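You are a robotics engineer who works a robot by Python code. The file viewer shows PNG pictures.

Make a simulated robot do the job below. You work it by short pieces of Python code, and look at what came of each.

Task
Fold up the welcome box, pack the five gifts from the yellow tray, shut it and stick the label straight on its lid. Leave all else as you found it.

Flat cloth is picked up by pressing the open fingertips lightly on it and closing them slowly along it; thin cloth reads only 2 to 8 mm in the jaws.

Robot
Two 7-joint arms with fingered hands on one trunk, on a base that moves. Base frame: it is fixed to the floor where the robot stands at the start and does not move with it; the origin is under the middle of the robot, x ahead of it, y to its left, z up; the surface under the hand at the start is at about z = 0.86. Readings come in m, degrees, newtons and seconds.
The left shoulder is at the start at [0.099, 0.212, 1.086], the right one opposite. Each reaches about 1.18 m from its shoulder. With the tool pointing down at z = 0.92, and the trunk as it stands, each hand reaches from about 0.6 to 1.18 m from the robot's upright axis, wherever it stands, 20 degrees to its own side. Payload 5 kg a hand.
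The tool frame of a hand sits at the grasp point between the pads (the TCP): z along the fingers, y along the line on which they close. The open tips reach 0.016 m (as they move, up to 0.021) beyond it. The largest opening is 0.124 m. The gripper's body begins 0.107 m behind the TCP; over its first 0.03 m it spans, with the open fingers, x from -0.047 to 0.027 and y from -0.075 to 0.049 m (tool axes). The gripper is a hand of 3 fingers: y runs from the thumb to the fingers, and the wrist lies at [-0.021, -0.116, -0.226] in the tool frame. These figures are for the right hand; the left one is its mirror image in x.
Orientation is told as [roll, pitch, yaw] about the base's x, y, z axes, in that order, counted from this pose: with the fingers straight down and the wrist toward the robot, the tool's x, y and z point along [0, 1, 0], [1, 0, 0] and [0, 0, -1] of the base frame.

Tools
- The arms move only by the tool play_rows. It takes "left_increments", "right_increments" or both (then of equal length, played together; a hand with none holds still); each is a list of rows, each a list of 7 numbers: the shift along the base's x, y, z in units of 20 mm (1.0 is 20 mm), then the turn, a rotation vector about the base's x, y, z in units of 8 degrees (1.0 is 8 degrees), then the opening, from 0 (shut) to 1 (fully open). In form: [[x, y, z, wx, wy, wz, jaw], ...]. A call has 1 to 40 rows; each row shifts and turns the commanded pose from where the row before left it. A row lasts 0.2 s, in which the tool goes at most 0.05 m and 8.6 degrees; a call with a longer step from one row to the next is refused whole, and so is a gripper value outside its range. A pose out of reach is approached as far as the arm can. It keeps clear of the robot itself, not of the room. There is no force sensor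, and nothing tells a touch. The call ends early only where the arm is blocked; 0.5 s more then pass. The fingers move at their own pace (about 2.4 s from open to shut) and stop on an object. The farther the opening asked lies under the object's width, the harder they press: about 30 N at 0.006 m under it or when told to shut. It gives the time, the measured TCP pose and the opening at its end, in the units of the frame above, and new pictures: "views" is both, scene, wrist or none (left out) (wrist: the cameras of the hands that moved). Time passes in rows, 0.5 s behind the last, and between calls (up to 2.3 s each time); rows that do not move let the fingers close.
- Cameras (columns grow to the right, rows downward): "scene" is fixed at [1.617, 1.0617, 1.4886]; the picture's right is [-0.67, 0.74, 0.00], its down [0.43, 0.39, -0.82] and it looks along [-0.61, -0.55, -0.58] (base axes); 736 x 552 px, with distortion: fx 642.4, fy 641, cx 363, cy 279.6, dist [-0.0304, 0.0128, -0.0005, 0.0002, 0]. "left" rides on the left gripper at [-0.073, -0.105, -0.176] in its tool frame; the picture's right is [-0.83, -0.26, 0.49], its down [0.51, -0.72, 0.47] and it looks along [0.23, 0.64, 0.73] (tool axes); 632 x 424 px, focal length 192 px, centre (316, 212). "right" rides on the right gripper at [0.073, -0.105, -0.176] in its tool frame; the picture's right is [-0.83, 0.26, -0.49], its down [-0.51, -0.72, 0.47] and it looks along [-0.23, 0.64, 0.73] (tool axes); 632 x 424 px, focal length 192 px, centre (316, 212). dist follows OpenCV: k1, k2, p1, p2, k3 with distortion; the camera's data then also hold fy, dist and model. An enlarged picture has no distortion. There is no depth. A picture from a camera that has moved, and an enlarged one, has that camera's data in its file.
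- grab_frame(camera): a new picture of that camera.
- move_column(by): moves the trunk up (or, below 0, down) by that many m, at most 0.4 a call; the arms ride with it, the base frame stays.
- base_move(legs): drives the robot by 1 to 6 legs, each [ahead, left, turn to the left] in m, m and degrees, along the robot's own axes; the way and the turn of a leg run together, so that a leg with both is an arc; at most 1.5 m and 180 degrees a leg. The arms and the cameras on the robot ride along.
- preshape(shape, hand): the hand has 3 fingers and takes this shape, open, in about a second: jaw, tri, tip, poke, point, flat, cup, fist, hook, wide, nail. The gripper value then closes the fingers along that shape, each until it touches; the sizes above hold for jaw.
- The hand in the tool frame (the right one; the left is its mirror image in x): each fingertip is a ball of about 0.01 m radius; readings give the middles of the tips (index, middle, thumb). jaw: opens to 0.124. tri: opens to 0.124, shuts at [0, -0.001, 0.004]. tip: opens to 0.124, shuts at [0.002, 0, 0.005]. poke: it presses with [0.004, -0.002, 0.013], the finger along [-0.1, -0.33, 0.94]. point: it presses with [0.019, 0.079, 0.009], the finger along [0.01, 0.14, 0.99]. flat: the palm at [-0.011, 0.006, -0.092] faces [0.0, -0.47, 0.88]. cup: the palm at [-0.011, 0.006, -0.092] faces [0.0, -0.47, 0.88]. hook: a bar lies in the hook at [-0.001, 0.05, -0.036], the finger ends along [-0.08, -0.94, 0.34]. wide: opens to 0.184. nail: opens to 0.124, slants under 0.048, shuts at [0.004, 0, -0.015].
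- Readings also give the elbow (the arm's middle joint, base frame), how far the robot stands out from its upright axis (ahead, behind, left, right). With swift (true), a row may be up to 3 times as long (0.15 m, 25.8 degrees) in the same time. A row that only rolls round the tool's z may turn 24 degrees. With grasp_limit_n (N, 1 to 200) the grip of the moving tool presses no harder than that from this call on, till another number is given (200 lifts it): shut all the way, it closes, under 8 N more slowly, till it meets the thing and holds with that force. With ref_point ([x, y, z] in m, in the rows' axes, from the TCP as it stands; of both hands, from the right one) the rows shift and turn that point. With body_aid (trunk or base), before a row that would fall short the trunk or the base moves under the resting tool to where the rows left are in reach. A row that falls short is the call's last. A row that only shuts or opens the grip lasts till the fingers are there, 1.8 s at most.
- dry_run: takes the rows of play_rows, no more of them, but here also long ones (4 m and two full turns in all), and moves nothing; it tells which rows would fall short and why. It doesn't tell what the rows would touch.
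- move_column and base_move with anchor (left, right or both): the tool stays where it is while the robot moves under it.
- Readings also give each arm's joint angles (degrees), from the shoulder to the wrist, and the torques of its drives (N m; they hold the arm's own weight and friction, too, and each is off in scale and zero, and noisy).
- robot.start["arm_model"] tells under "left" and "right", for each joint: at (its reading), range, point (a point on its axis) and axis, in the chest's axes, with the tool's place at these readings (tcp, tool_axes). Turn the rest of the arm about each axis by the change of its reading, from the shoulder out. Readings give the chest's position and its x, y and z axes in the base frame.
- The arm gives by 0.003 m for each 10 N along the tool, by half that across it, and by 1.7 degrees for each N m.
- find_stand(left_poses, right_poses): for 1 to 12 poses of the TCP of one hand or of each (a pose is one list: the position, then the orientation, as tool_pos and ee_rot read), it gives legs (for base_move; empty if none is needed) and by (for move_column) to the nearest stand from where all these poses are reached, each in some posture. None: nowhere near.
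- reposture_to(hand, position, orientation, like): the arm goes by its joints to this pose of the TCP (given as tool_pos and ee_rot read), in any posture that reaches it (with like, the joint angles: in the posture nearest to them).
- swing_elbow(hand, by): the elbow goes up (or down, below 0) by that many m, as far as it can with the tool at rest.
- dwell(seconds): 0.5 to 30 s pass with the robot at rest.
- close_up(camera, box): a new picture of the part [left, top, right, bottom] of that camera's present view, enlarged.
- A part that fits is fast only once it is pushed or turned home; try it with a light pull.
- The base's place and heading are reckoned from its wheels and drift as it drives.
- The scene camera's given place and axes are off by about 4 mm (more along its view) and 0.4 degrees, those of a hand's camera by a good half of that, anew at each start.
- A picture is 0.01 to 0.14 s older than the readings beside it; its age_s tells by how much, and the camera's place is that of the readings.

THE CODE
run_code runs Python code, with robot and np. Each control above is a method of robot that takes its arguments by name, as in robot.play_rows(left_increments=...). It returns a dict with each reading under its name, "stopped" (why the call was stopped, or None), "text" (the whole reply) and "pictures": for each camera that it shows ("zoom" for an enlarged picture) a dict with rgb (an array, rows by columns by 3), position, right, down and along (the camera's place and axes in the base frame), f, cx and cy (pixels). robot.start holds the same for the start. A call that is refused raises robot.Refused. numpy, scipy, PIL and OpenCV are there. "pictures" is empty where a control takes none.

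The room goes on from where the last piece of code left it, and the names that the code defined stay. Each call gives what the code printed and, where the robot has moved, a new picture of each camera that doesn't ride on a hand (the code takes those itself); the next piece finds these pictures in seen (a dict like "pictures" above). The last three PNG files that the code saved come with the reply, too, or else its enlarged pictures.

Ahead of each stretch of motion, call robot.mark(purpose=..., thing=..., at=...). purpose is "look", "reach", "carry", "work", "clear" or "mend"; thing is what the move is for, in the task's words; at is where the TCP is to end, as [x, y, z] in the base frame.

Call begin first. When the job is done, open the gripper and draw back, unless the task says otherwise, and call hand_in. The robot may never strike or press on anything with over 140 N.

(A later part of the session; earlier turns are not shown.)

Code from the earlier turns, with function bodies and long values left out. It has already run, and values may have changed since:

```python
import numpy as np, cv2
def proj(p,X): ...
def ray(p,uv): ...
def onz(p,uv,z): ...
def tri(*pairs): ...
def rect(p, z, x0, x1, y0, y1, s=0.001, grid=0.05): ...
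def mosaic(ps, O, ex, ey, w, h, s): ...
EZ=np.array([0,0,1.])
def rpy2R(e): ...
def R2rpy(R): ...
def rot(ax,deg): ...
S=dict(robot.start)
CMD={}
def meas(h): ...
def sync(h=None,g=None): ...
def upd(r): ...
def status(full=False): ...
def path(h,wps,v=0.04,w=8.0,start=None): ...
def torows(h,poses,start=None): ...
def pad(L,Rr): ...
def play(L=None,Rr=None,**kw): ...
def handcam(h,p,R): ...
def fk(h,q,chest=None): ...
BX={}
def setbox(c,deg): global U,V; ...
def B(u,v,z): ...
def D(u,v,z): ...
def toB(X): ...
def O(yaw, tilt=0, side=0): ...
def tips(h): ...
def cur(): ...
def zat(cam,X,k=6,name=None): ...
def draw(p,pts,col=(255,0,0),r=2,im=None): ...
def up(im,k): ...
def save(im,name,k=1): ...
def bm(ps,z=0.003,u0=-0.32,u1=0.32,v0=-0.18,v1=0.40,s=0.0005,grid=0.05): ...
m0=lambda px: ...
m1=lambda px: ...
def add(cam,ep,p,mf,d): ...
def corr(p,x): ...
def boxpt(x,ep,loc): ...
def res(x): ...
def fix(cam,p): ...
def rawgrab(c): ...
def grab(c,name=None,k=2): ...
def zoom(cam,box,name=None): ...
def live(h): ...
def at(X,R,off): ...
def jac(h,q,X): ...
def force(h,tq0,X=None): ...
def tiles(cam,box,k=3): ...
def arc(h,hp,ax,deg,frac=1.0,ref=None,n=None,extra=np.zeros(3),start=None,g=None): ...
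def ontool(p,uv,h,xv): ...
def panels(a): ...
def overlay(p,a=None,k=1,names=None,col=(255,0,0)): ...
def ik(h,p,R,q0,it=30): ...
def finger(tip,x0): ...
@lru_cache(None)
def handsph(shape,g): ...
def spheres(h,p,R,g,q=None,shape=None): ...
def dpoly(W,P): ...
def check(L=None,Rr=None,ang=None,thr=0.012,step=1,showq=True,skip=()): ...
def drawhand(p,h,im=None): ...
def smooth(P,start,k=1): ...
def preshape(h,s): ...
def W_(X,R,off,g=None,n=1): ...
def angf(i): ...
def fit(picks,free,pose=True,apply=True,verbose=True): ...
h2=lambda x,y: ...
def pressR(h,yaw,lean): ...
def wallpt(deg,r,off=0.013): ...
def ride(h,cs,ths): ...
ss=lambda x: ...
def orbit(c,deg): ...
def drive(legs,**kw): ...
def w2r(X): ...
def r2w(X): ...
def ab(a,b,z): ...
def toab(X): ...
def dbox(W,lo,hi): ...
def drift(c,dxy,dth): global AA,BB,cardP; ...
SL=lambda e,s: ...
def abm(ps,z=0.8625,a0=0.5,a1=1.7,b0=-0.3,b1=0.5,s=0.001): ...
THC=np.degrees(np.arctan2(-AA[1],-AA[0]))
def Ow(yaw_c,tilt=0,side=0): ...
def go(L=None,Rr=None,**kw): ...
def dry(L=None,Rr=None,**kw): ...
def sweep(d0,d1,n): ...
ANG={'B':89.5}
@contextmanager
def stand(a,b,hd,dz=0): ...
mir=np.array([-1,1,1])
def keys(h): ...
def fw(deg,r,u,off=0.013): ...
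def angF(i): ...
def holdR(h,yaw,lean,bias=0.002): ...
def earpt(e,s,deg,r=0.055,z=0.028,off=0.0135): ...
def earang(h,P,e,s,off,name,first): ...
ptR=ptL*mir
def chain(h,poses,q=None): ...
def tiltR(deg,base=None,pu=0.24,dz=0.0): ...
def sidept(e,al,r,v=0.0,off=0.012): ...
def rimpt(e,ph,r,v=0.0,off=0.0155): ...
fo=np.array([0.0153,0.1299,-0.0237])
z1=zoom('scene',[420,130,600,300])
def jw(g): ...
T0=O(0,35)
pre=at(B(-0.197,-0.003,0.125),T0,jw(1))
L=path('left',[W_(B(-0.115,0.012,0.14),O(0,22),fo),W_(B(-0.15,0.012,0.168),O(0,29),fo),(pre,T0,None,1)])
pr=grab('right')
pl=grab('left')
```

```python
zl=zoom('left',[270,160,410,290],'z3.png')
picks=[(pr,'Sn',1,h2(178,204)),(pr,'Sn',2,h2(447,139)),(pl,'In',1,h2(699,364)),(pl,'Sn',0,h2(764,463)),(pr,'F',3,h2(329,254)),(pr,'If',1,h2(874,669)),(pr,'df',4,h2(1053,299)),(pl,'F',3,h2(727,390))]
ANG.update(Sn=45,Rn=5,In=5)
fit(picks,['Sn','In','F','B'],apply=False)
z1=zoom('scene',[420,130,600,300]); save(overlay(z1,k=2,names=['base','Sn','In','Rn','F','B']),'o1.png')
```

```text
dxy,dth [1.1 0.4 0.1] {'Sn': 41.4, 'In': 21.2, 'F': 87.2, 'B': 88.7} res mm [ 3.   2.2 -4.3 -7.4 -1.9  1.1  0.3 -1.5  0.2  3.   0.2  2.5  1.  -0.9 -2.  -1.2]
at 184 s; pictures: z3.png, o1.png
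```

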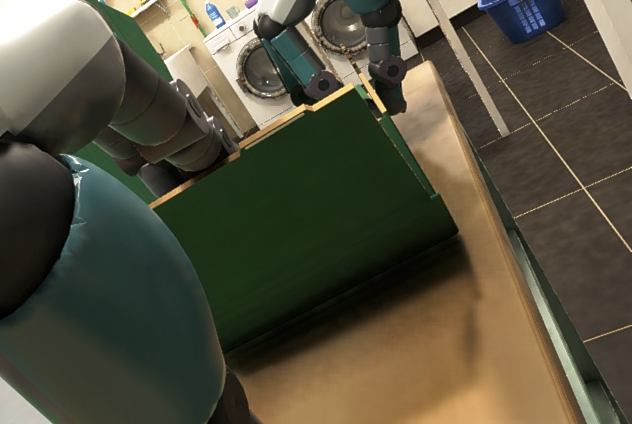

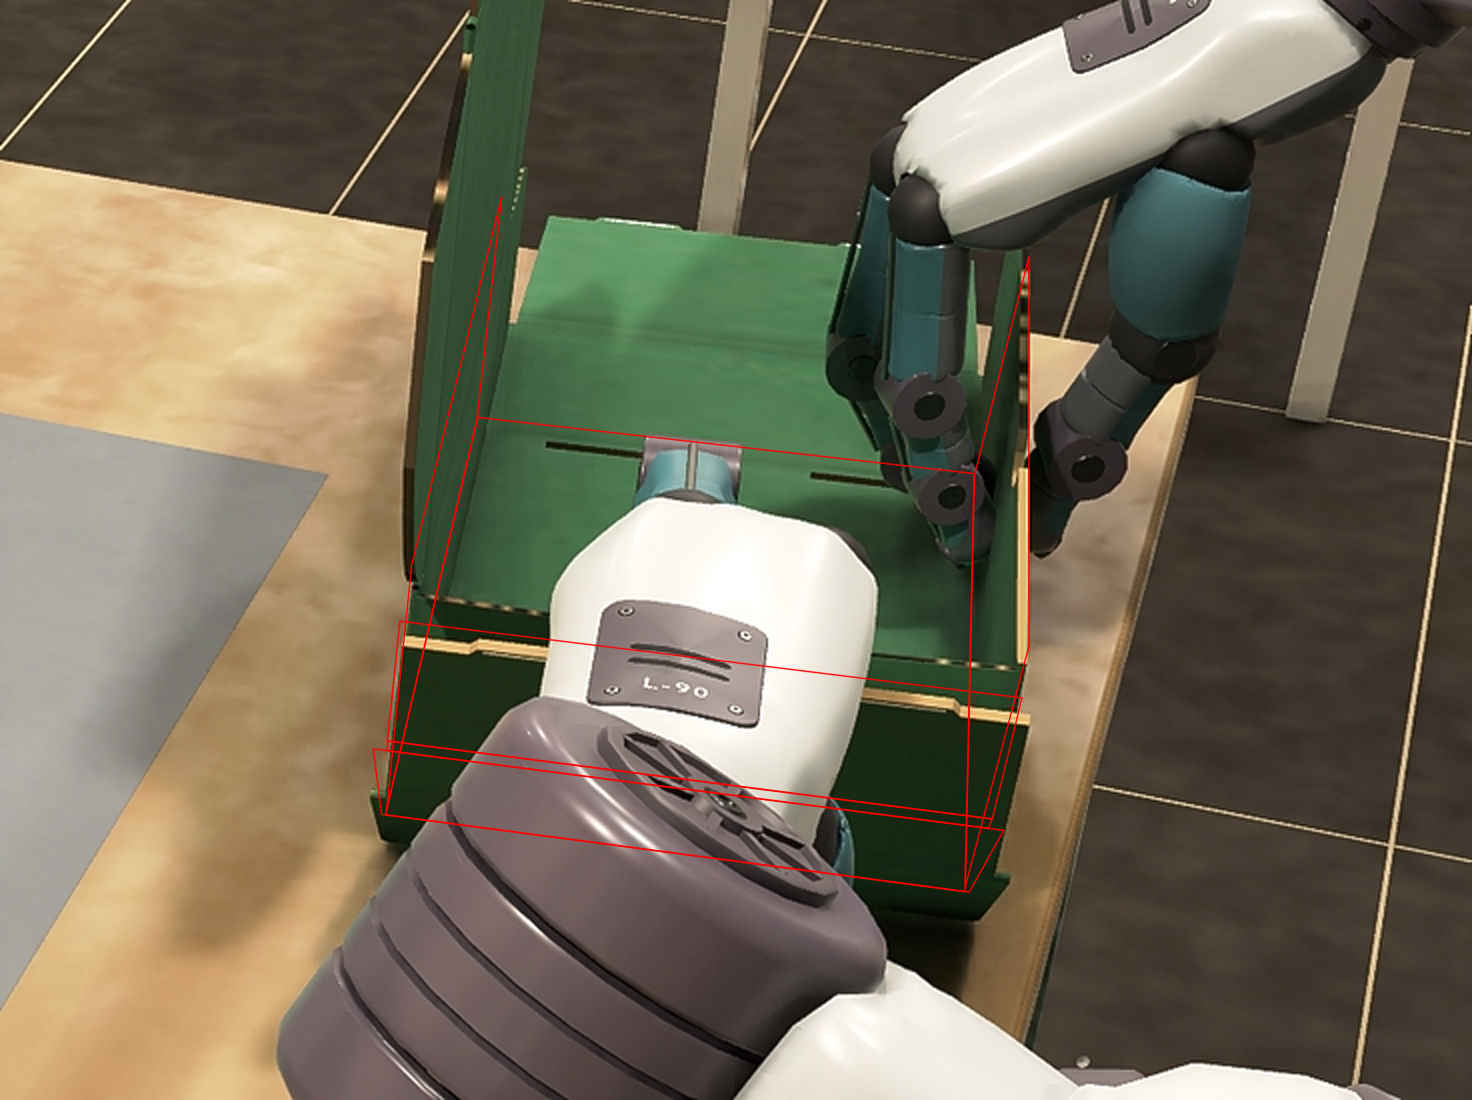

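```python
robot.mark(purpose='mend',thing='inner panel of the left side wall',at=at(B(-0.20,-0.003,0.163),T0,jw(0.8)).tolist())
L=path('left',[W_(B(-0.188,-0.003,0.145),T0,jw(0.95),0.95),W_(B(-0.19,-0.003,0.162),T0,jw(0.88),0.88),W_(B(-0.20,-0.003,0.163),T0,jw(0.8),0.8)])
go(L); status(); print(toB(tips('left')).round(4))
ANG.update(Sn=58,Rn=20,In=20)
pr=grab('right'); pl=grab('left')
save(overlay(pr,k=2,names=['base','Sn','In','Rn','F','B']),'o2.png'); save(overlay(pl,k=2,names=['base','Sn','In','Rn','F','B']),'o3.png')
```

```text
every row is in reach
t 185.2 stopped None
left [0.8871 0.7151 0.9902] [  -0.3  -34.9 -149.9] w 0.1003 err mm [-0.8 -1.1 -2. ] deg [0.3 0.  0.1]
   q [46.5, 38.1, -2.2, 100.8, 107.1, -83.3, -57.0] elb [0.9903, 1.1959, 0.9229]
right [0.5961 0.6328 0.8974] [ -0.1   0.1 -57.4] w 0.0 err mm [-0.6 -0.9  3.2] deg [ 0.   0.1 -0. ]
   q [107.8, 46.0, -101.2, 126.5, 38.9, -70.6, 80.4] elb [0.0853, 0.6554, 1.2105]
[[-0.197  -0.0095  0.1608]
 [-0.1979  0.013   0.1606]
 [-0.2962 -0.0028  0.0932]]
at 185 s; pictures: scene, o2.png, o3.png
```

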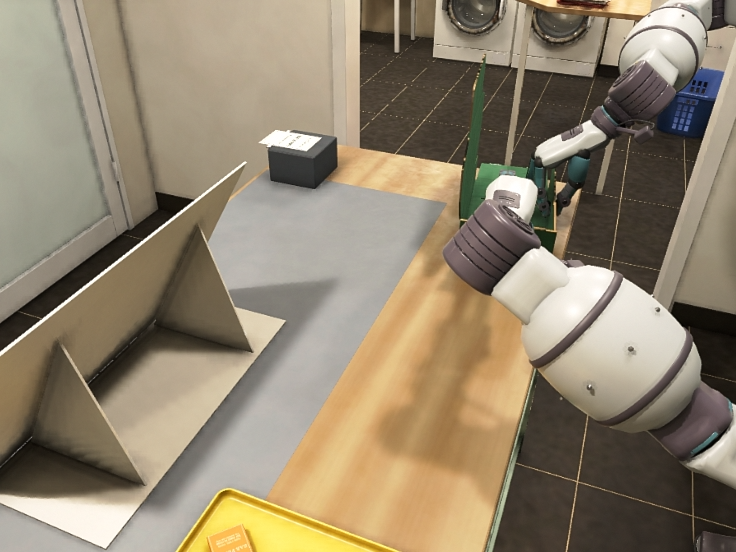

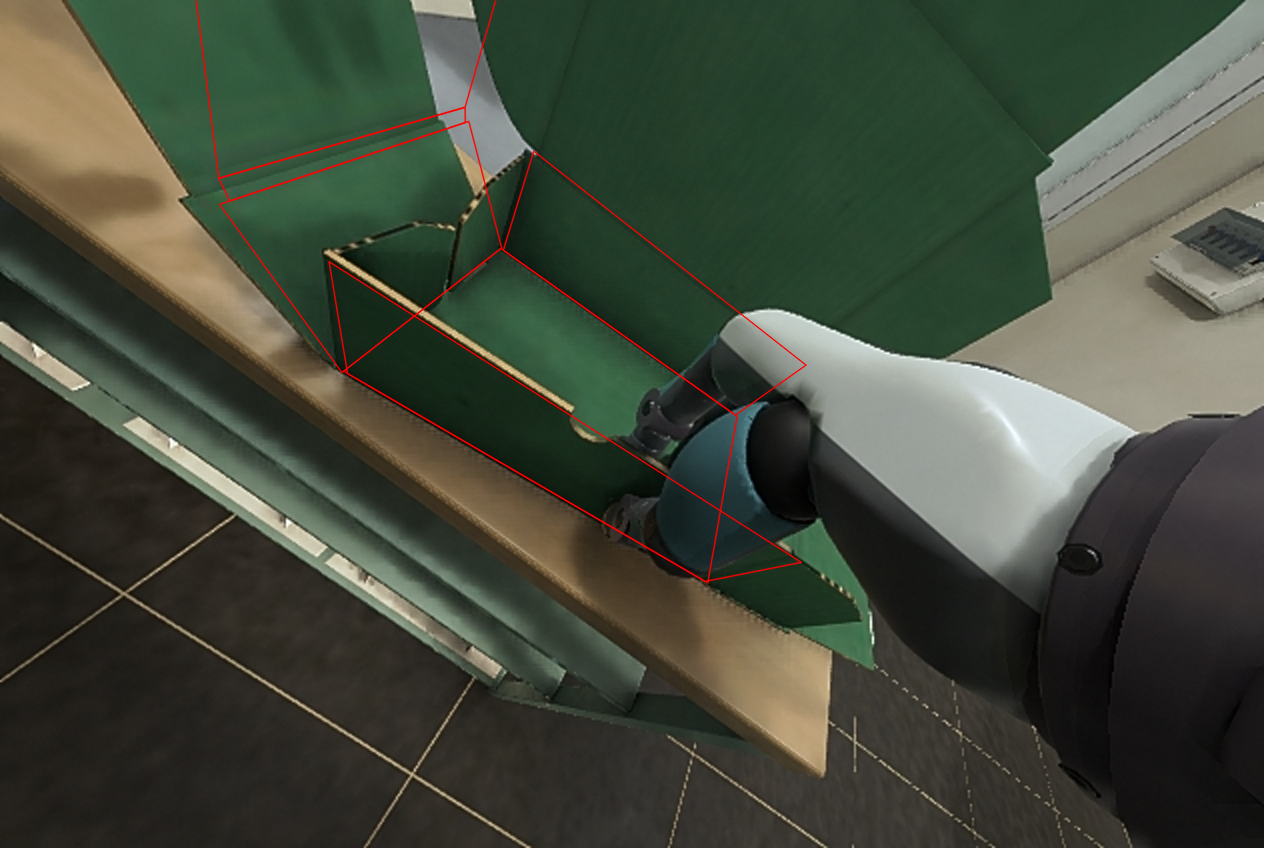

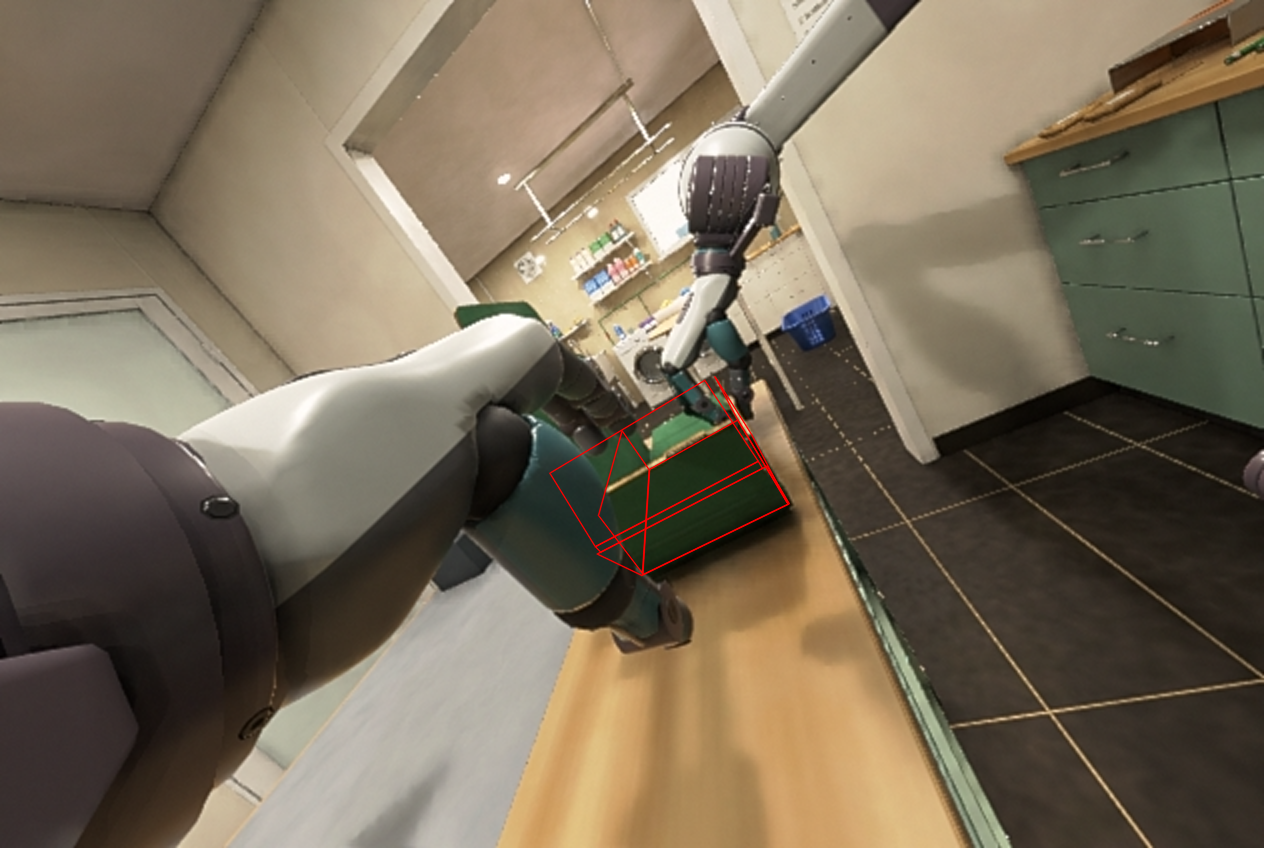

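```python
ANG.update(Sn=43,Rn=12,In=12)
def gof(d): return (d-0.021)/0.123
def rollrows(e,phs,v=-0.003,ut=0.1345):
    out=[]
    for ph in phs:
        T=np.interp(ph,[0,48,70,90,105,120,135,150,165,180],[45,45,40,35,27,20,13,8,3,0]); r=np.interp(ph,[0,90,180],[0.04,0.045,0.045])
        X=rimpt(e,ph,r,v); d=0.075 if ph<90 else (ut-e*toB(X)[0])/np.cos(np.radians(T)); g=gof(d)
        out.append(W_(X,O(0 if e<0 else 180,T),jw(g),g))
    return out
Ta=O(0,45)
A_=path('left',[W_(B(-0.228,-0.003,0.155),O(0,39),jw(0.72),0.72),W_(B(-0.243,-0.003,0.13),O(0,43),jw(0.65),0.65),W_(B(-0.236,-0.003,0.107),Ta,jw(0.58),0.58),W_(B(-0.216,-0.003,0.101),Ta,jw(0.51),0.51)])
check(A_,None,skip=['F'],thr=0.01)
L=A_+path('left',[W_(B(-0.19,-0.003,0.106),Ta,jw(0.45),0.45),W_(B(-0.163,-0.003,0.115),Ta,jw(0.44),0.44)]+rollrows(-1,[0,25,48,70,90,105,120,135]),start=A_[-1])
def af(i):
    ph=[None]*6+[0,25,48,70,90,105,120,135]; ph=ph[min(i,13)]
    return dict(ANG) if ph is None else dict(ANG,Sn=90,Rn=ph/2,In=ph/2)
print(len(L)); check(L,None,ang=af,skip=['F'],thr=0.004); dry(L)
print([round(p[2],2) for p in L])
```

```text
('left', 'In') rows 3-3 min -7 mm at 3 idx2 ['idx2']
left 4 q [ 41.  35.  -0.  95. 114. -81. -69.] elbowB [-0.5587 -0.4027  0.0326]
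14
('left', 'In') rows 3-13 min -7 mm at 3 idx2 ['idx2', 'idx3', 'mid2', 'mid3']
('left', 'Sn') rows 10-13 min 3 mm at 12 th2 ['th2']
left 14 q [ 56.  29. -21. 104.  79. -85. -43.] elbowB [-0.4951 -0.3075  0.0553]
every row is in reach
[0.72, 0.65, 0.58, 0.51, 0.45, 0.44, 0.44, 0.44, 0.44, 0.44, np.float64(0.44), np.float64(0.42), np.float64(0.38), np.float64(0.33)]
at 185 s; pictures: scene
```

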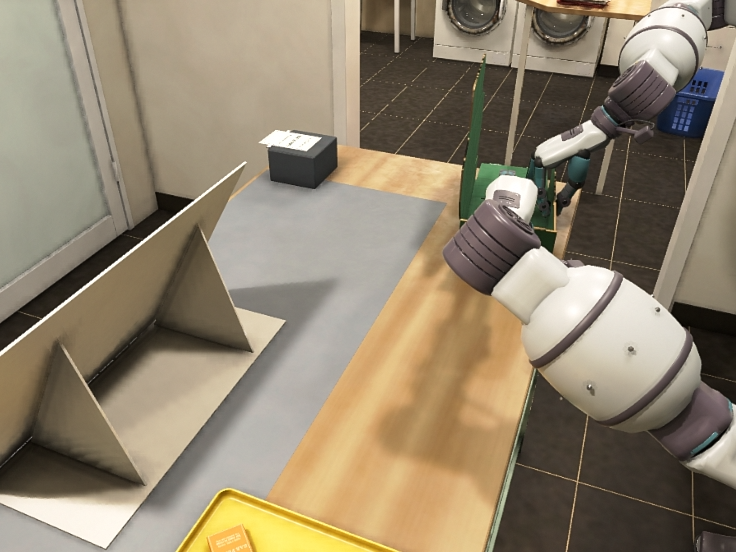

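```python
robot.mark(purpose='work',thing='inner panel of the left side wall',at=L[-1][0].tolist())
go(L); status(); print(toB(tips('left')).round(4))
ANG.update(Sn=90,Rn=67,In=67)
pr=grab('right'); pl=grab('left')
zr=zoom('right',[140,60,320,210]); save(overlay(zr,k=2,names=['base','Sn','In','Rn']),'o2.png'); save(overlay(pl,k=2,names=['base','Sn','In','Rn','F','B']),'o3.png')
```

```text
every row is in reach
t 188.5 stopped None
left [0.7613 0.6443 0.9171] [  -0.2  -12.6 -150.2] w 0.0504 err mm [-0.3  0.6 -2.2] deg [ 0.4 -0.2 -0.1]
   q [57.2, 31.7, -24.3, 104.1, 80.7, -82.2, -42.4] elb [0.9635, 1.1035, 0.9303]
right [0.596  0.6341 0.897 ] [  0.    0.1 -57.3] w 0.0 err mm [-0.7  0.4  2.8] deg [0.1 0.1 0.1]
   q [107.7, 45.9, -101.2, 126.5, 38.9, -70.3, 80.2] elb [0.0853, 0.6554, 1.2105]
[[-0.0736 -0.0121  0.0603]
 [-0.0707  0.0124  0.0601]
 [-0.1381 -0.0033  0.0464]]
at 188 s; pictures: scene, o2.png, o3.png
```

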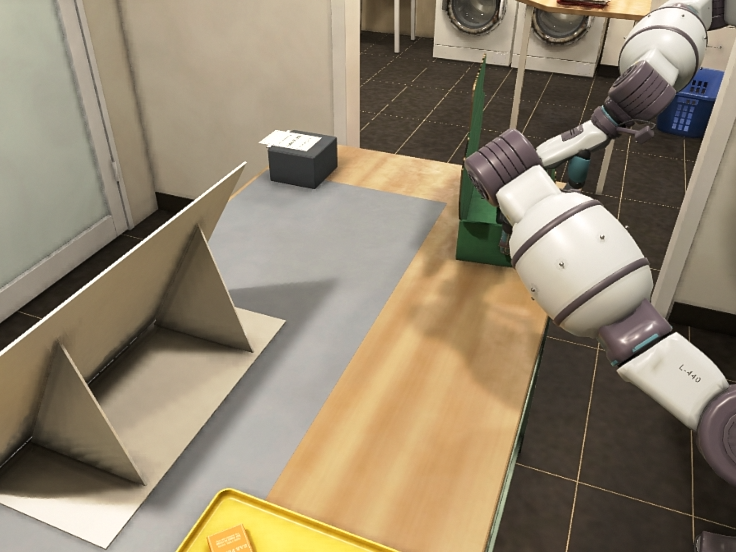

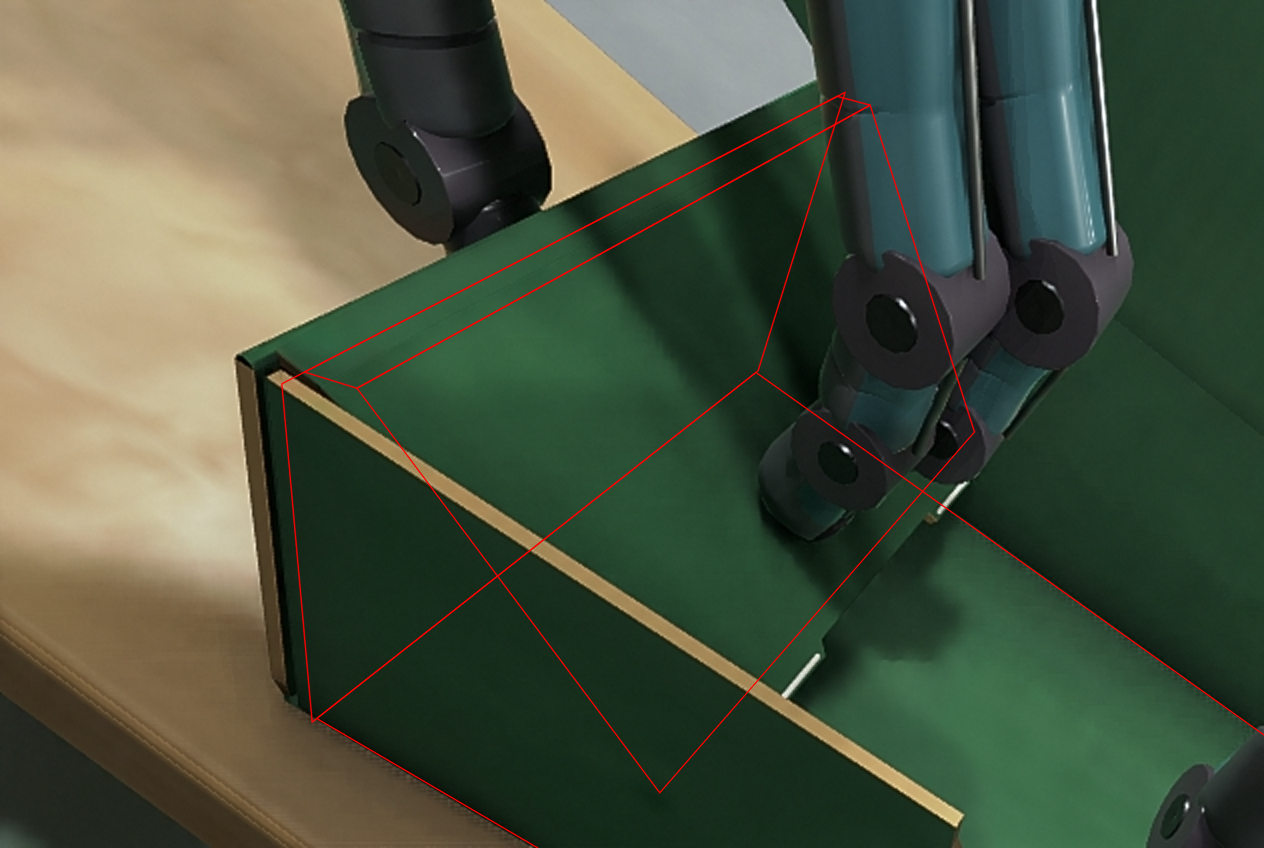

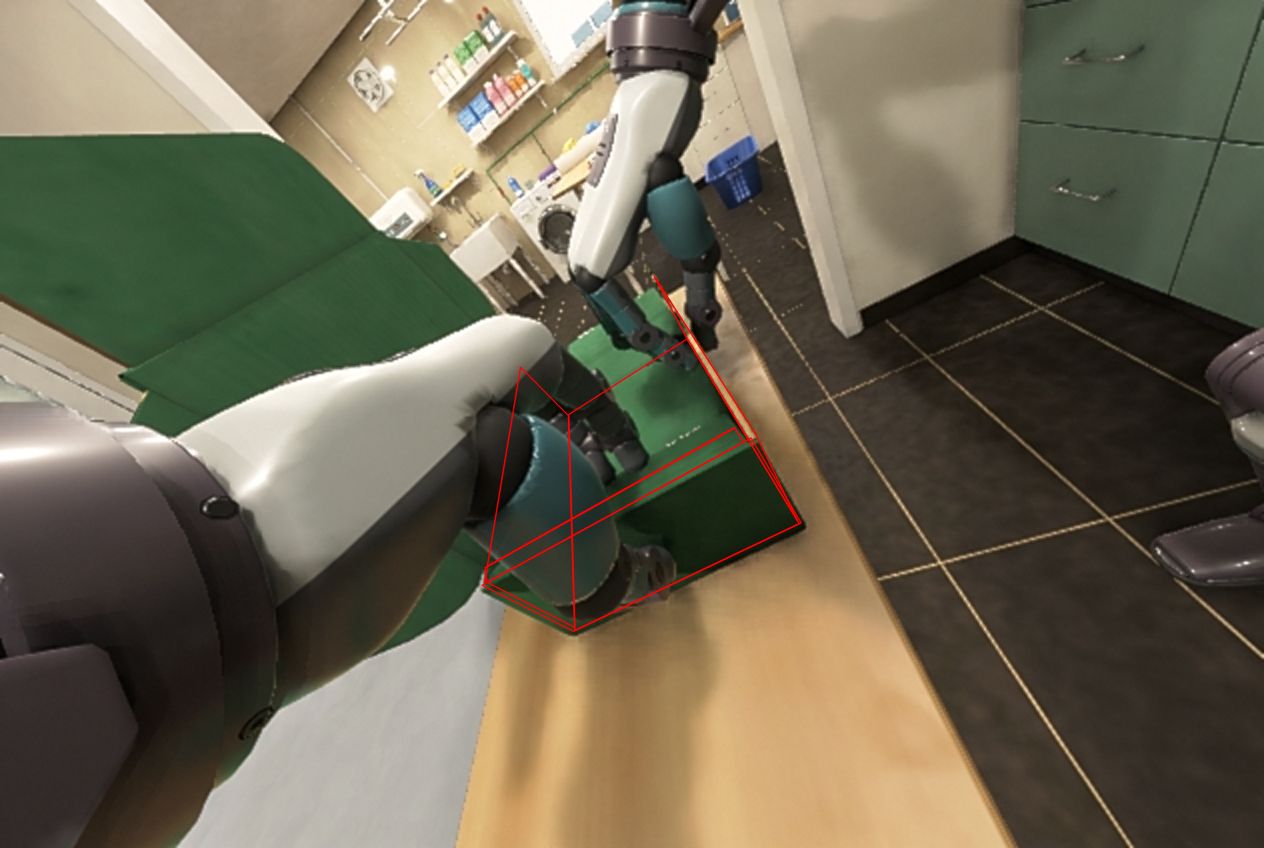

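```python
setbox(B(-0.002,0,0),BX['th'])
L=path('left',rollrows(-1,[147,158,168,176])+[(B(-0.1175,-0.003,0.041),O(0,0),0.07,1),(None,None,0.0,1)])
go(L,grasp_limit_n=18); status(True); print(toB(tips('left')).round(4))
ANG.update(Sn=90,Rn=90,In=90)
zr=zoom('right',[150,70,300,200],'z2.png'); zs=zat('scene',B(-0.12,0.03,0.05),6,'z1.png'); zl=zoom('left',[260,190,420,330],'z3.png')
```

```text
every row is in reach
t 190.9 stopped None
left [0.7748 0.6486 0.898 ] [   0.     0.3 -150.3] w 0.0256 err mm [ 1.1 -2.  -3.2] deg [ 0.1 -0.3 -0.2]
   q [61.9, 32.5, -30.9, 103.7, 73.4, -88.2, -38.0] elb [0.9777, 1.0829, 0.9481]
   tips [[-0.0096, 0.021, 0.0039], [0.0165, 0.0224, 0.0038], [-0.0014, -0.0189, 0.0022]] tq [38.29, 12.19, 17.59, 13.63, 1.07, 0.42, -0.12]
right [0.5967 0.6365 0.8962] [ -0.1   0.  -57. ] w 0.0007 err mm [0.  2.8 2. ] deg [-0.1  0.1  0.4]
   q [107.7, 45.9, -101.2, 126.5, 38.9, -70.2, 80.2] elb [0.0853, 0.6554, 1.2105]
   tips [[0.0047, 0.0079, 0.0044], [-0.015, 0.0073, 0.0041], [0.0, -0.01, 0.0027]] tq [18.05, 7.31, 14.89, -0.5, -0.51, -1.27, -0.39]
[[-0.0965 -0.0104  0.0338]
 [-0.095   0.0157  0.0339]
 [-0.1363 -0.002   0.0357]]
at 191 s; pictures: scene, z2.png, z1.png, z3.png
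```

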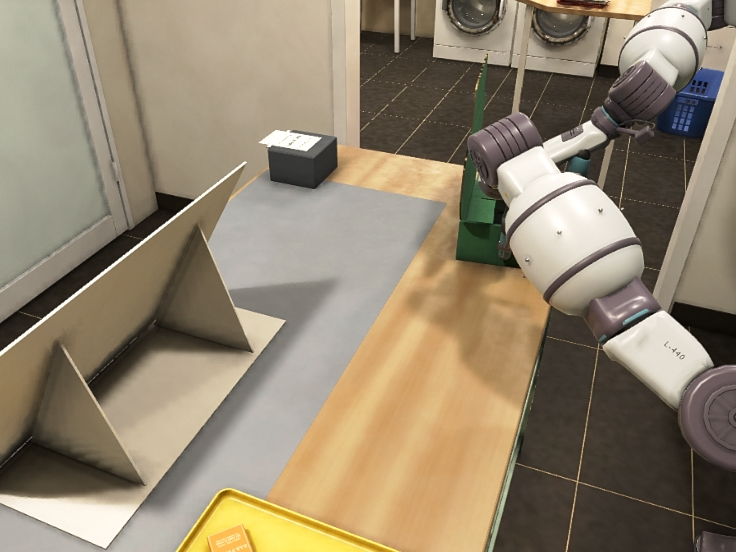

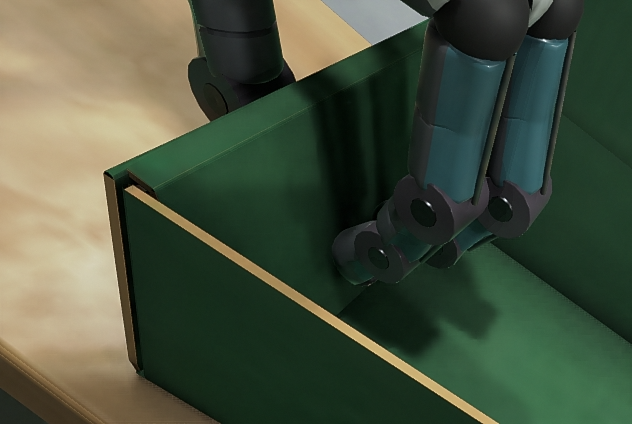

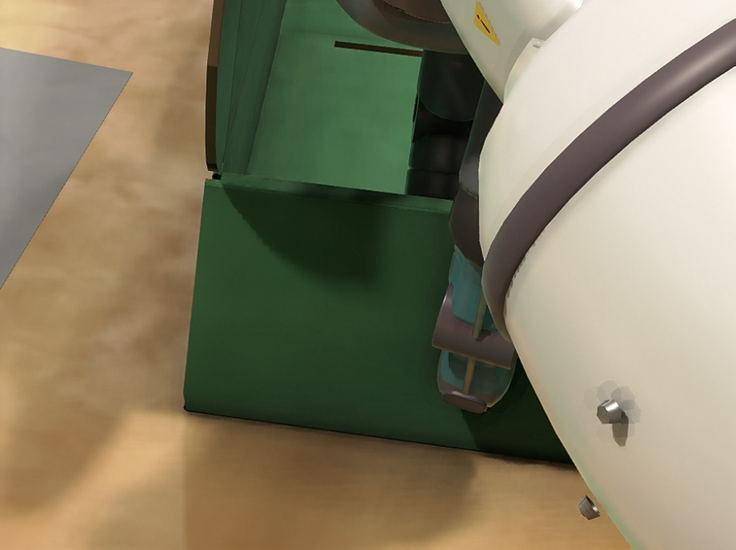

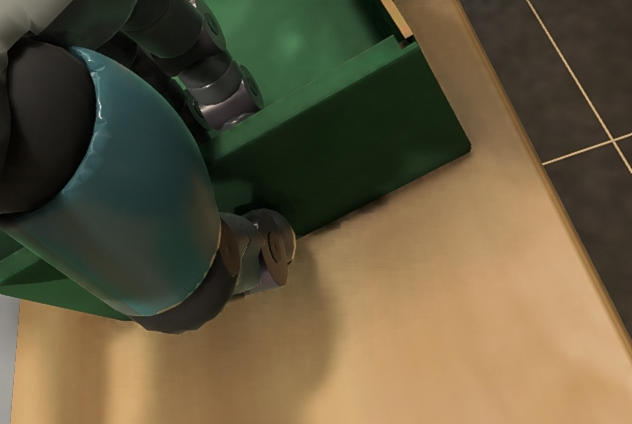

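```python
p,R,g=CMD['left']
play([[p,R,0.0]]*4,grasp_limit_n=200); status(True); print(toB(tips('left')).round(4))
zr=zoom('right',[190,110,280,180]); save(overlay(zr,k=2,names=['base','In']),'o2.png')
```

```text
t 192.2 stopped None
left [0.7748 0.6486 0.8983] [   0.     0.2 -150.3] w 0.0222 err mm [ 1.1 -2.  -2.9] deg [ 0.1 -0.2 -0.2]
   q [61.9, 32.5, -30.9, 103.7, 73.5, -88.2, -38.1] elb [0.9777, 1.0829, 0.9481]
   tips [[-0.0088, 0.0204, 0.0051], [0.0159, 0.0211, 0.0047], [-0.0009, -0.0184, 0.0017]] tq [37.09, 12.78, 17.31, 13.24, 0.85, 0.49, -0.14]
right [0.5968 0.6365 0.8963] [ -0.1   0.  -57. ] w 0.0006 err mm [0.1 2.8 2.1] deg [-0.1  0.1  0.4]
   q [107.7, 45.9, -101.2, 126.5, 38.9, -70.2, 80.2] elb [0.087, 0.6559, 1.2089]
   tips [[0.0047, 0.0079, 0.0044], [-0.015, 0.0073, 0.0041], [0.0, -0.01, 0.0027]] tq [18.15, 7.19, 14.88, -0.26, -0.39, -1.36, -0.44]
[[-0.0971 -0.0096  0.0329]
 [-0.0963  0.0151  0.0333]
 [-0.1358 -0.0015  0.0365]]
at 192 s; pictures: scene, o2.png
```

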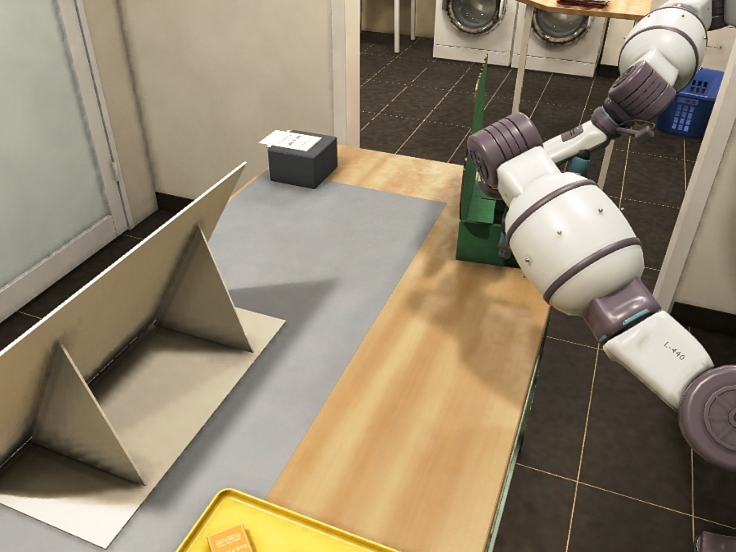

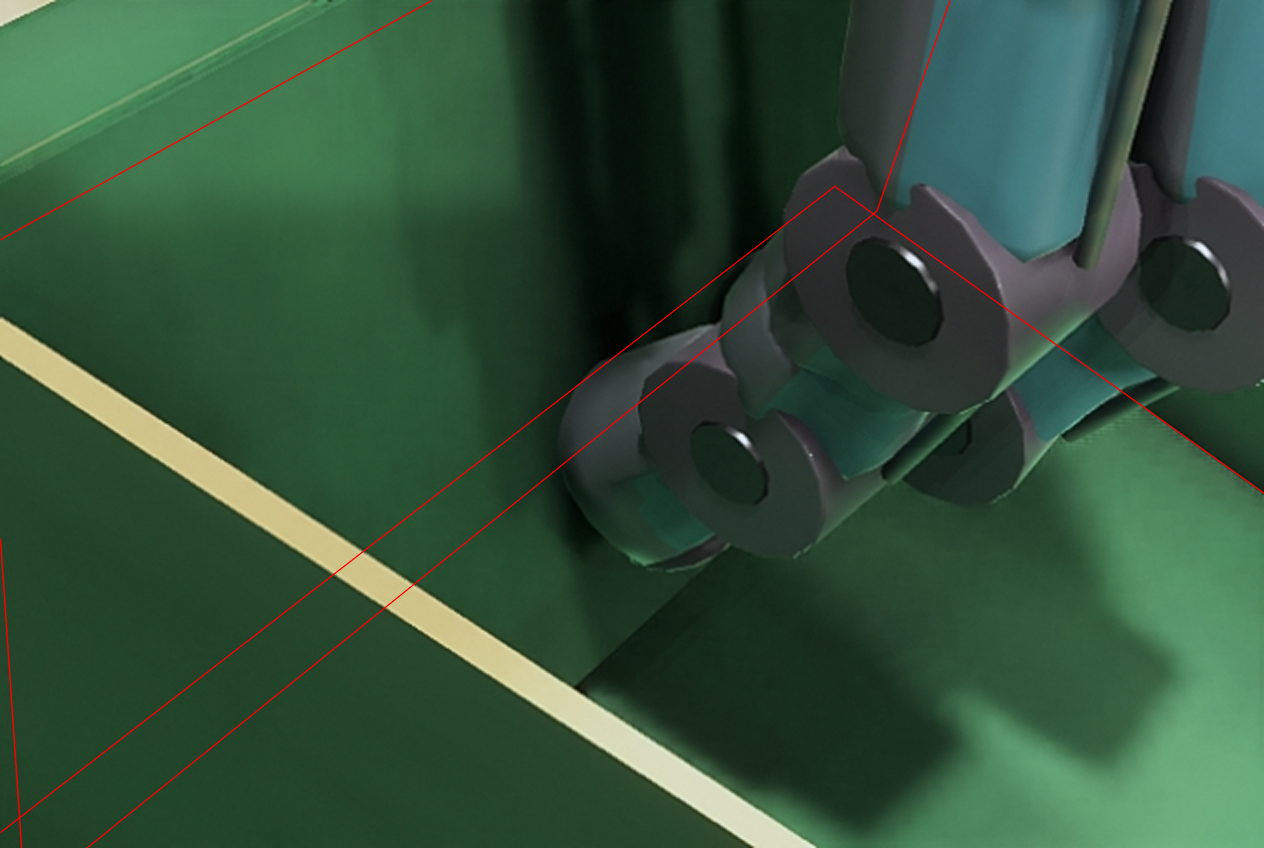

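```python
for px in [(580,688),(730,548)]:
    print([toB(onz(zr,h2(*px),0.8602+z)).round(4) for z in(0.003,0.005,0.008)])
print(toB(zr['position']).round(3))
z2=zoom('right',[160,110,200,145],'z2.png')
z3=zoom('left',[335,190,385,235],'z3.png')
z4=zoom('right',[235,95,315,175],'z1.png')
```

```text
[array([-0.0968, -0.0152,  0.003 ]), array([-0.0961, -0.0168,  0.005 ]), array([-0.0951, -0.0193,  0.008 ])]
[array([-0.097 ,  0.0141,  0.003 ]), array([-0.0963,  0.0122,  0.005 ]), array([-0.0952,  0.0093,  0.008 ])]
[-0.025 -0.184  0.211]
at 193 s; pictures: z2.png, z3.png, z1.png
```

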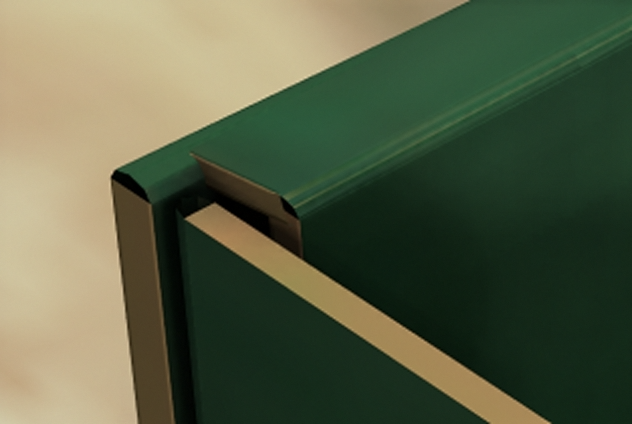

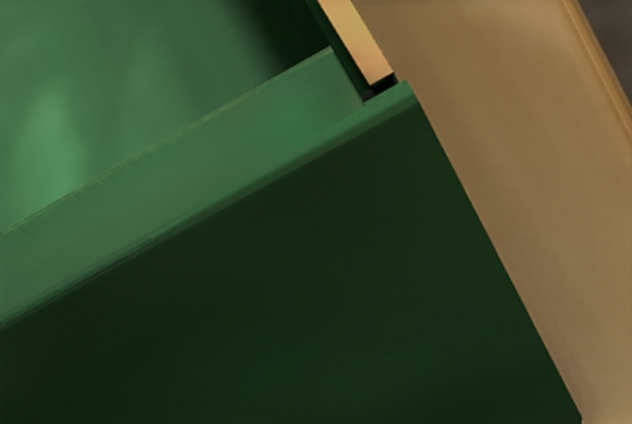

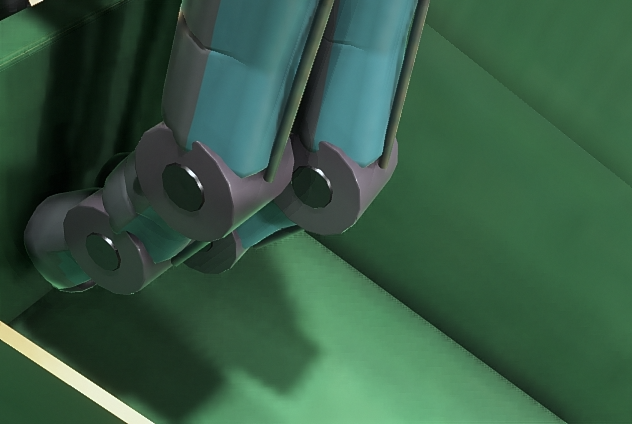

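```python
p,R,g=CMD['left']
L=path('left',[(p+D(-0.001,0,0.0015),O(0,5),0.0,2),(p+D(-0.002,0,0.003),O(0,11),0.0,2),(None,None,0.0,1)])
play(L); status(True); print(toB(tips('left')).round(4))
zr=zoom('right',[150,70,300,200]); save(overlay(zr,k=2,names=['base','In']),'o2.png')
```

```text
t 194.4 stopped None
left [0.7769 0.6515 0.8997] [  -0.3  -10.7 -150. ] w 0.0124 err mm [ 1.4 -0.1 -4.5] deg [ 0.4 -0.1  0.1]
   q [56.5, 33.2, -24.8, 103.7, 80.2, -82.3, -43.4] elb [0.9691, 1.1157, 0.9299]
   tips [[-0.0068, 0.0134, 0.0036], [0.0155, 0.0139, 0.004], [0.0015, -0.0114, 0.0]] tq [37.84, 10.57, 16.3, 16.83, 2.62, 1.54, 0.04]
right [0.5952 0.6339 0.8969] [ -0.1   0.2 -57.2] w 0.0001 err mm [-1.5  0.2  2.7] deg [0.1 0.2 0.2]
   q [107.8, 46.1, -101.2, 126.5, 39.0, -70.4, 80.3] elb [0.0856, 0.6545, 1.2092]
   tips [[0.0046, 0.0066, 0.0039], [-0.015, 0.0073, 0.0041], [-0.0016, -0.0102, 0.003]] tq [17.53, 1.28, 16.11, -0.08, -0.46, -0.02, -0.02]
[[-0.1068 -0.009   0.0385]
 [-0.1063  0.0133  0.0381]
 [-0.1319 -0.0007  0.0374]]
at 194 s; pictures: scene, o2.png
```

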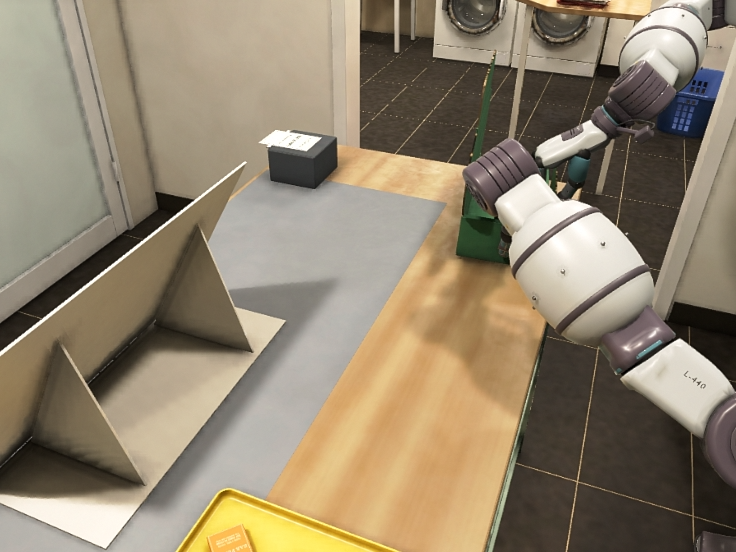

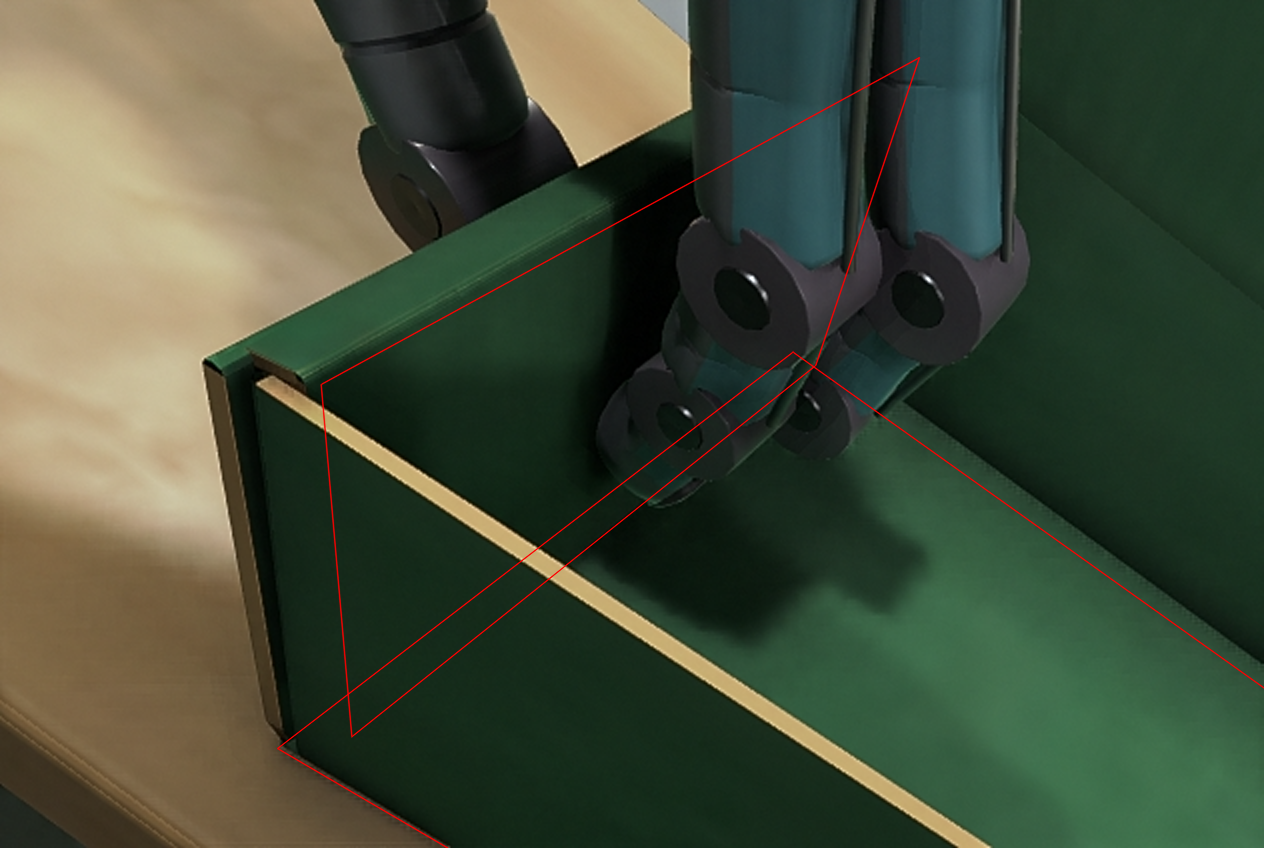

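```python
p,R,g=CMD['left']
L=path('left',[(p+D(0.0005,0,-0.002),O(0,4),0.0,1),(p+D(0.001,0,-0.004),O(0,-2),0.0,2),(None,None,0.3,1)])
play(L); status(True); print(toB(tips('left')).round(4))
zr=zoom('right',[150,70,300,200]); save(overlay(zr,k=2,names=['base','In']),'o2.png')
```

```text
t 196.7 stopped None
left [0.7743 0.6517 0.8967] [  -0.3    2.1 -149.8] w 0.0364 err mm [-0.3  0.6 -3.5] deg [0.3 0.1 0.3]
   q [62.6, 32.7, -32.0, 104.0, 72.5, -89.0, -36.7] elb [0.9758, 1.0792, 0.9532]
   tips [[-0.009, 0.0276, 0.0053], [0.0153, 0.028, 0.0052], [0.0003, -0.0304, 0.0036]] tq [38.14, 10.98, 16.81, 13.68, 1.26, 0.8, -0.12]
right [0.5954 0.6337 0.8969] [  0.    0.2 -57.2] w 0.0001 err mm [-1.3 -0.   2.7] deg [0.2 0.1 0.2]
   q [107.8, 46.0, -101.2, 126.4, 39.1, -70.3, 80.2] elb [0.0862, 0.6534, 1.2089]
   tips [[0.0046, 0.0066, 0.0039], [-0.0154, 0.0071, 0.0039], [-0.0016, -0.0102, 0.003]] tq [17.92, 1.92, 15.86, 1.77, -0.33, -0.1, -0.15]
[[-0.0911 -0.0125  0.0302]
 [-0.0908  0.0118  0.0302]
 [-0.1491 -0.0035  0.034 ]]
at 197 s; pictures: scene, o2.png
```

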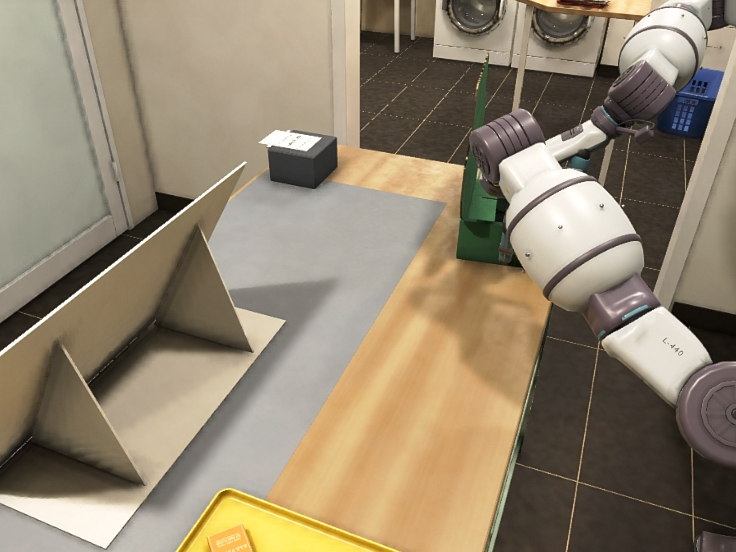

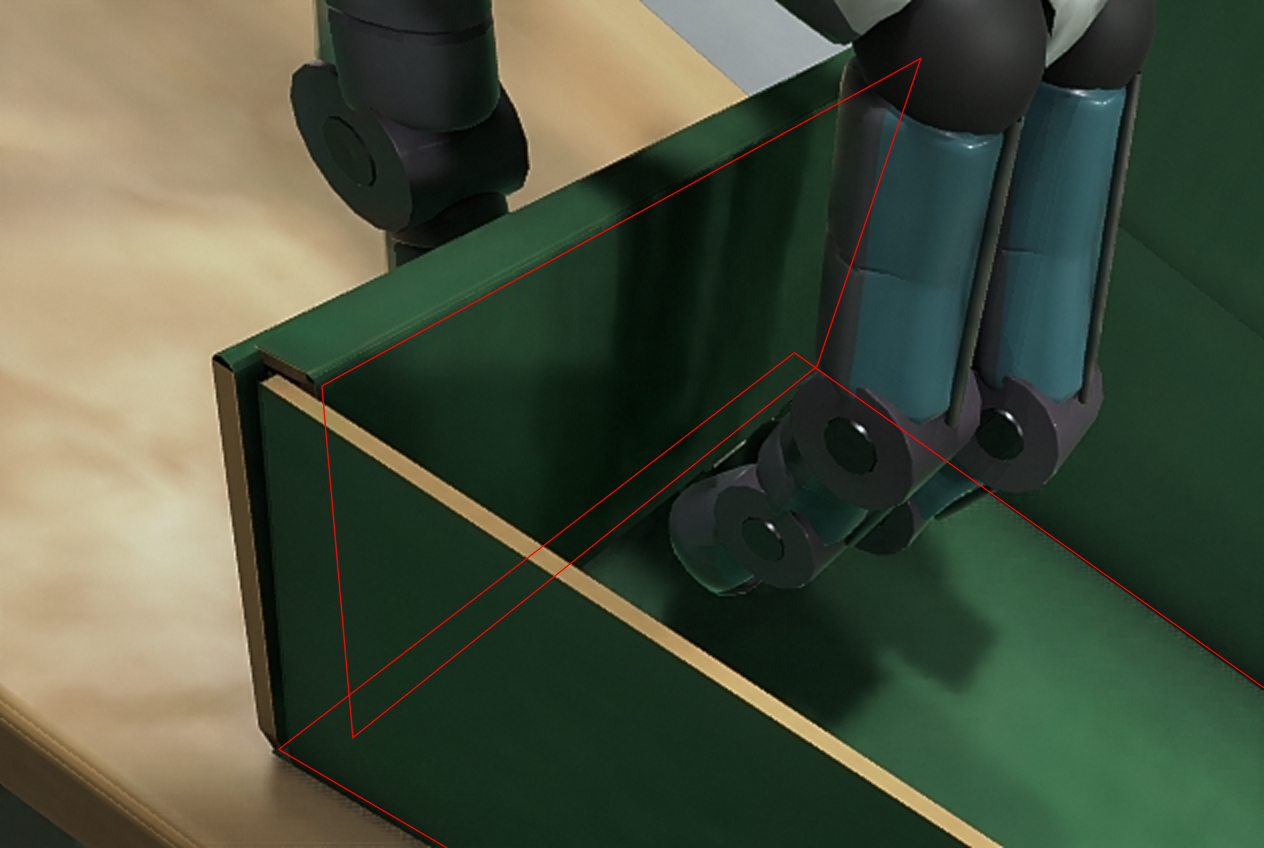

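```python
sync('left'); CMD['left'][2]=0.3; sync('right'); CMD['right'][2]=0.0
BX0=dict(c=BX['c'].copy(),th=BX['th'])
C2=ab(0.815,0.292,0.8602); TH2=THC-9
setbox(C2,TH2); hovR=W_(B(0.20,-0.125,0.115),O(140,14),ptR)
Rp=[('hov',)+hovR[:2],('eF0',)+W_(earpt(1,-1,-6),O(142,14),ptR)[:2],('eF1',)+W_(earpt(1,-1,138),O(183,14),ptR)[:2],
    ('ear0',)+W_(earpt(1,1,-10),O(192,28),ptR)[:2],('ear1',)+W_(earpt(1,1,138),O(151,22),ptR)[:2],
    ('flat0',)+W_(B(0.31,0,0.02),O(180,26),fo*mir)[:2],('jaw0',B(0.25,0,0.075),O(180,45)),('jaw1',B(0.118,0,0.042),O(180,0))]
for r in chain('right',Rp): print(r)
for r in chain('left',[('pinch',B(-0.045,-0.08,0.039),O(90,0))]): print(r)
setbox(BX0['c'],BX0['th'])
p,R,g=CMD['right']
Rr=path('right',[(p,R,0.1,1),(p+EZ*0.03,R,0.18,1),(p+EZ*0.068+D(0.01,0,0),R,0.26,1),(hovR[0],hovR[1],0.6)]); Rr=Rr[:2]+smooth(Rr[2:],Rr[1])
p,R,g=CMD['left']
L=path('left',[(p+EZ*0.03+D(0.002,0,0),O(0,0),0.35,1),(B(-0.118,-0.005,0.103),O(4,0),0.38,1),(B(-0.085,-0.055,0.118),O(50,0),0.38),(B(-0.045,-0.08,0.10),O(90,0),0.35)]); L=L[:2]+smooth(L[2:],L[1])
print(len(L),len(Rr)); check(L,Rr,thr=0.008); dry(L,Rr)
```

```text
('hov', [110, 88, -105, 142, 52, -30, 28], 0, 2)
('eF0', [103, 79, -109, 134, 33, -23, 41], 0, 10)
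('eF1', [108, 56, -106, 101, 133, -37, -71], 0, 30)
('ear0', [100, 44, -98, 58, 160, -71, -106], 0, 3)
('ear1', [122, 56, -131, 111, 132, 4, -50], 0, 16)
('flat0', [88, 71, -94, 83, 159, -59, -110], 0, 5)
('jaw0', [76, 66, -70, 94, 164, -54, -102], 3, 0)
('jaw1', [97, 49, -83, 103, 98, -55, -35], 0, 41)
('pinch', [54, 30, -38, 127, 21, -97, 42], 0, 16)
13 9
('right', 'F') rows 0-1 min 3 mm at 0 th2 ['th2']
('left', 'IK') rows 12-12 min -9 mm at 12  ['']
left 13 q [  66.   24.  -48.  129.   17. -115.   63.] elbowB [-0.4282 -0.2523  0.0763]
right 13 q [ 109.   88. -104.  142.   52.  -30.   28.] elbowB [ 0.5867 -0.6757  0.3883]
every row is in reach
at 197 s; pictures: scene
```

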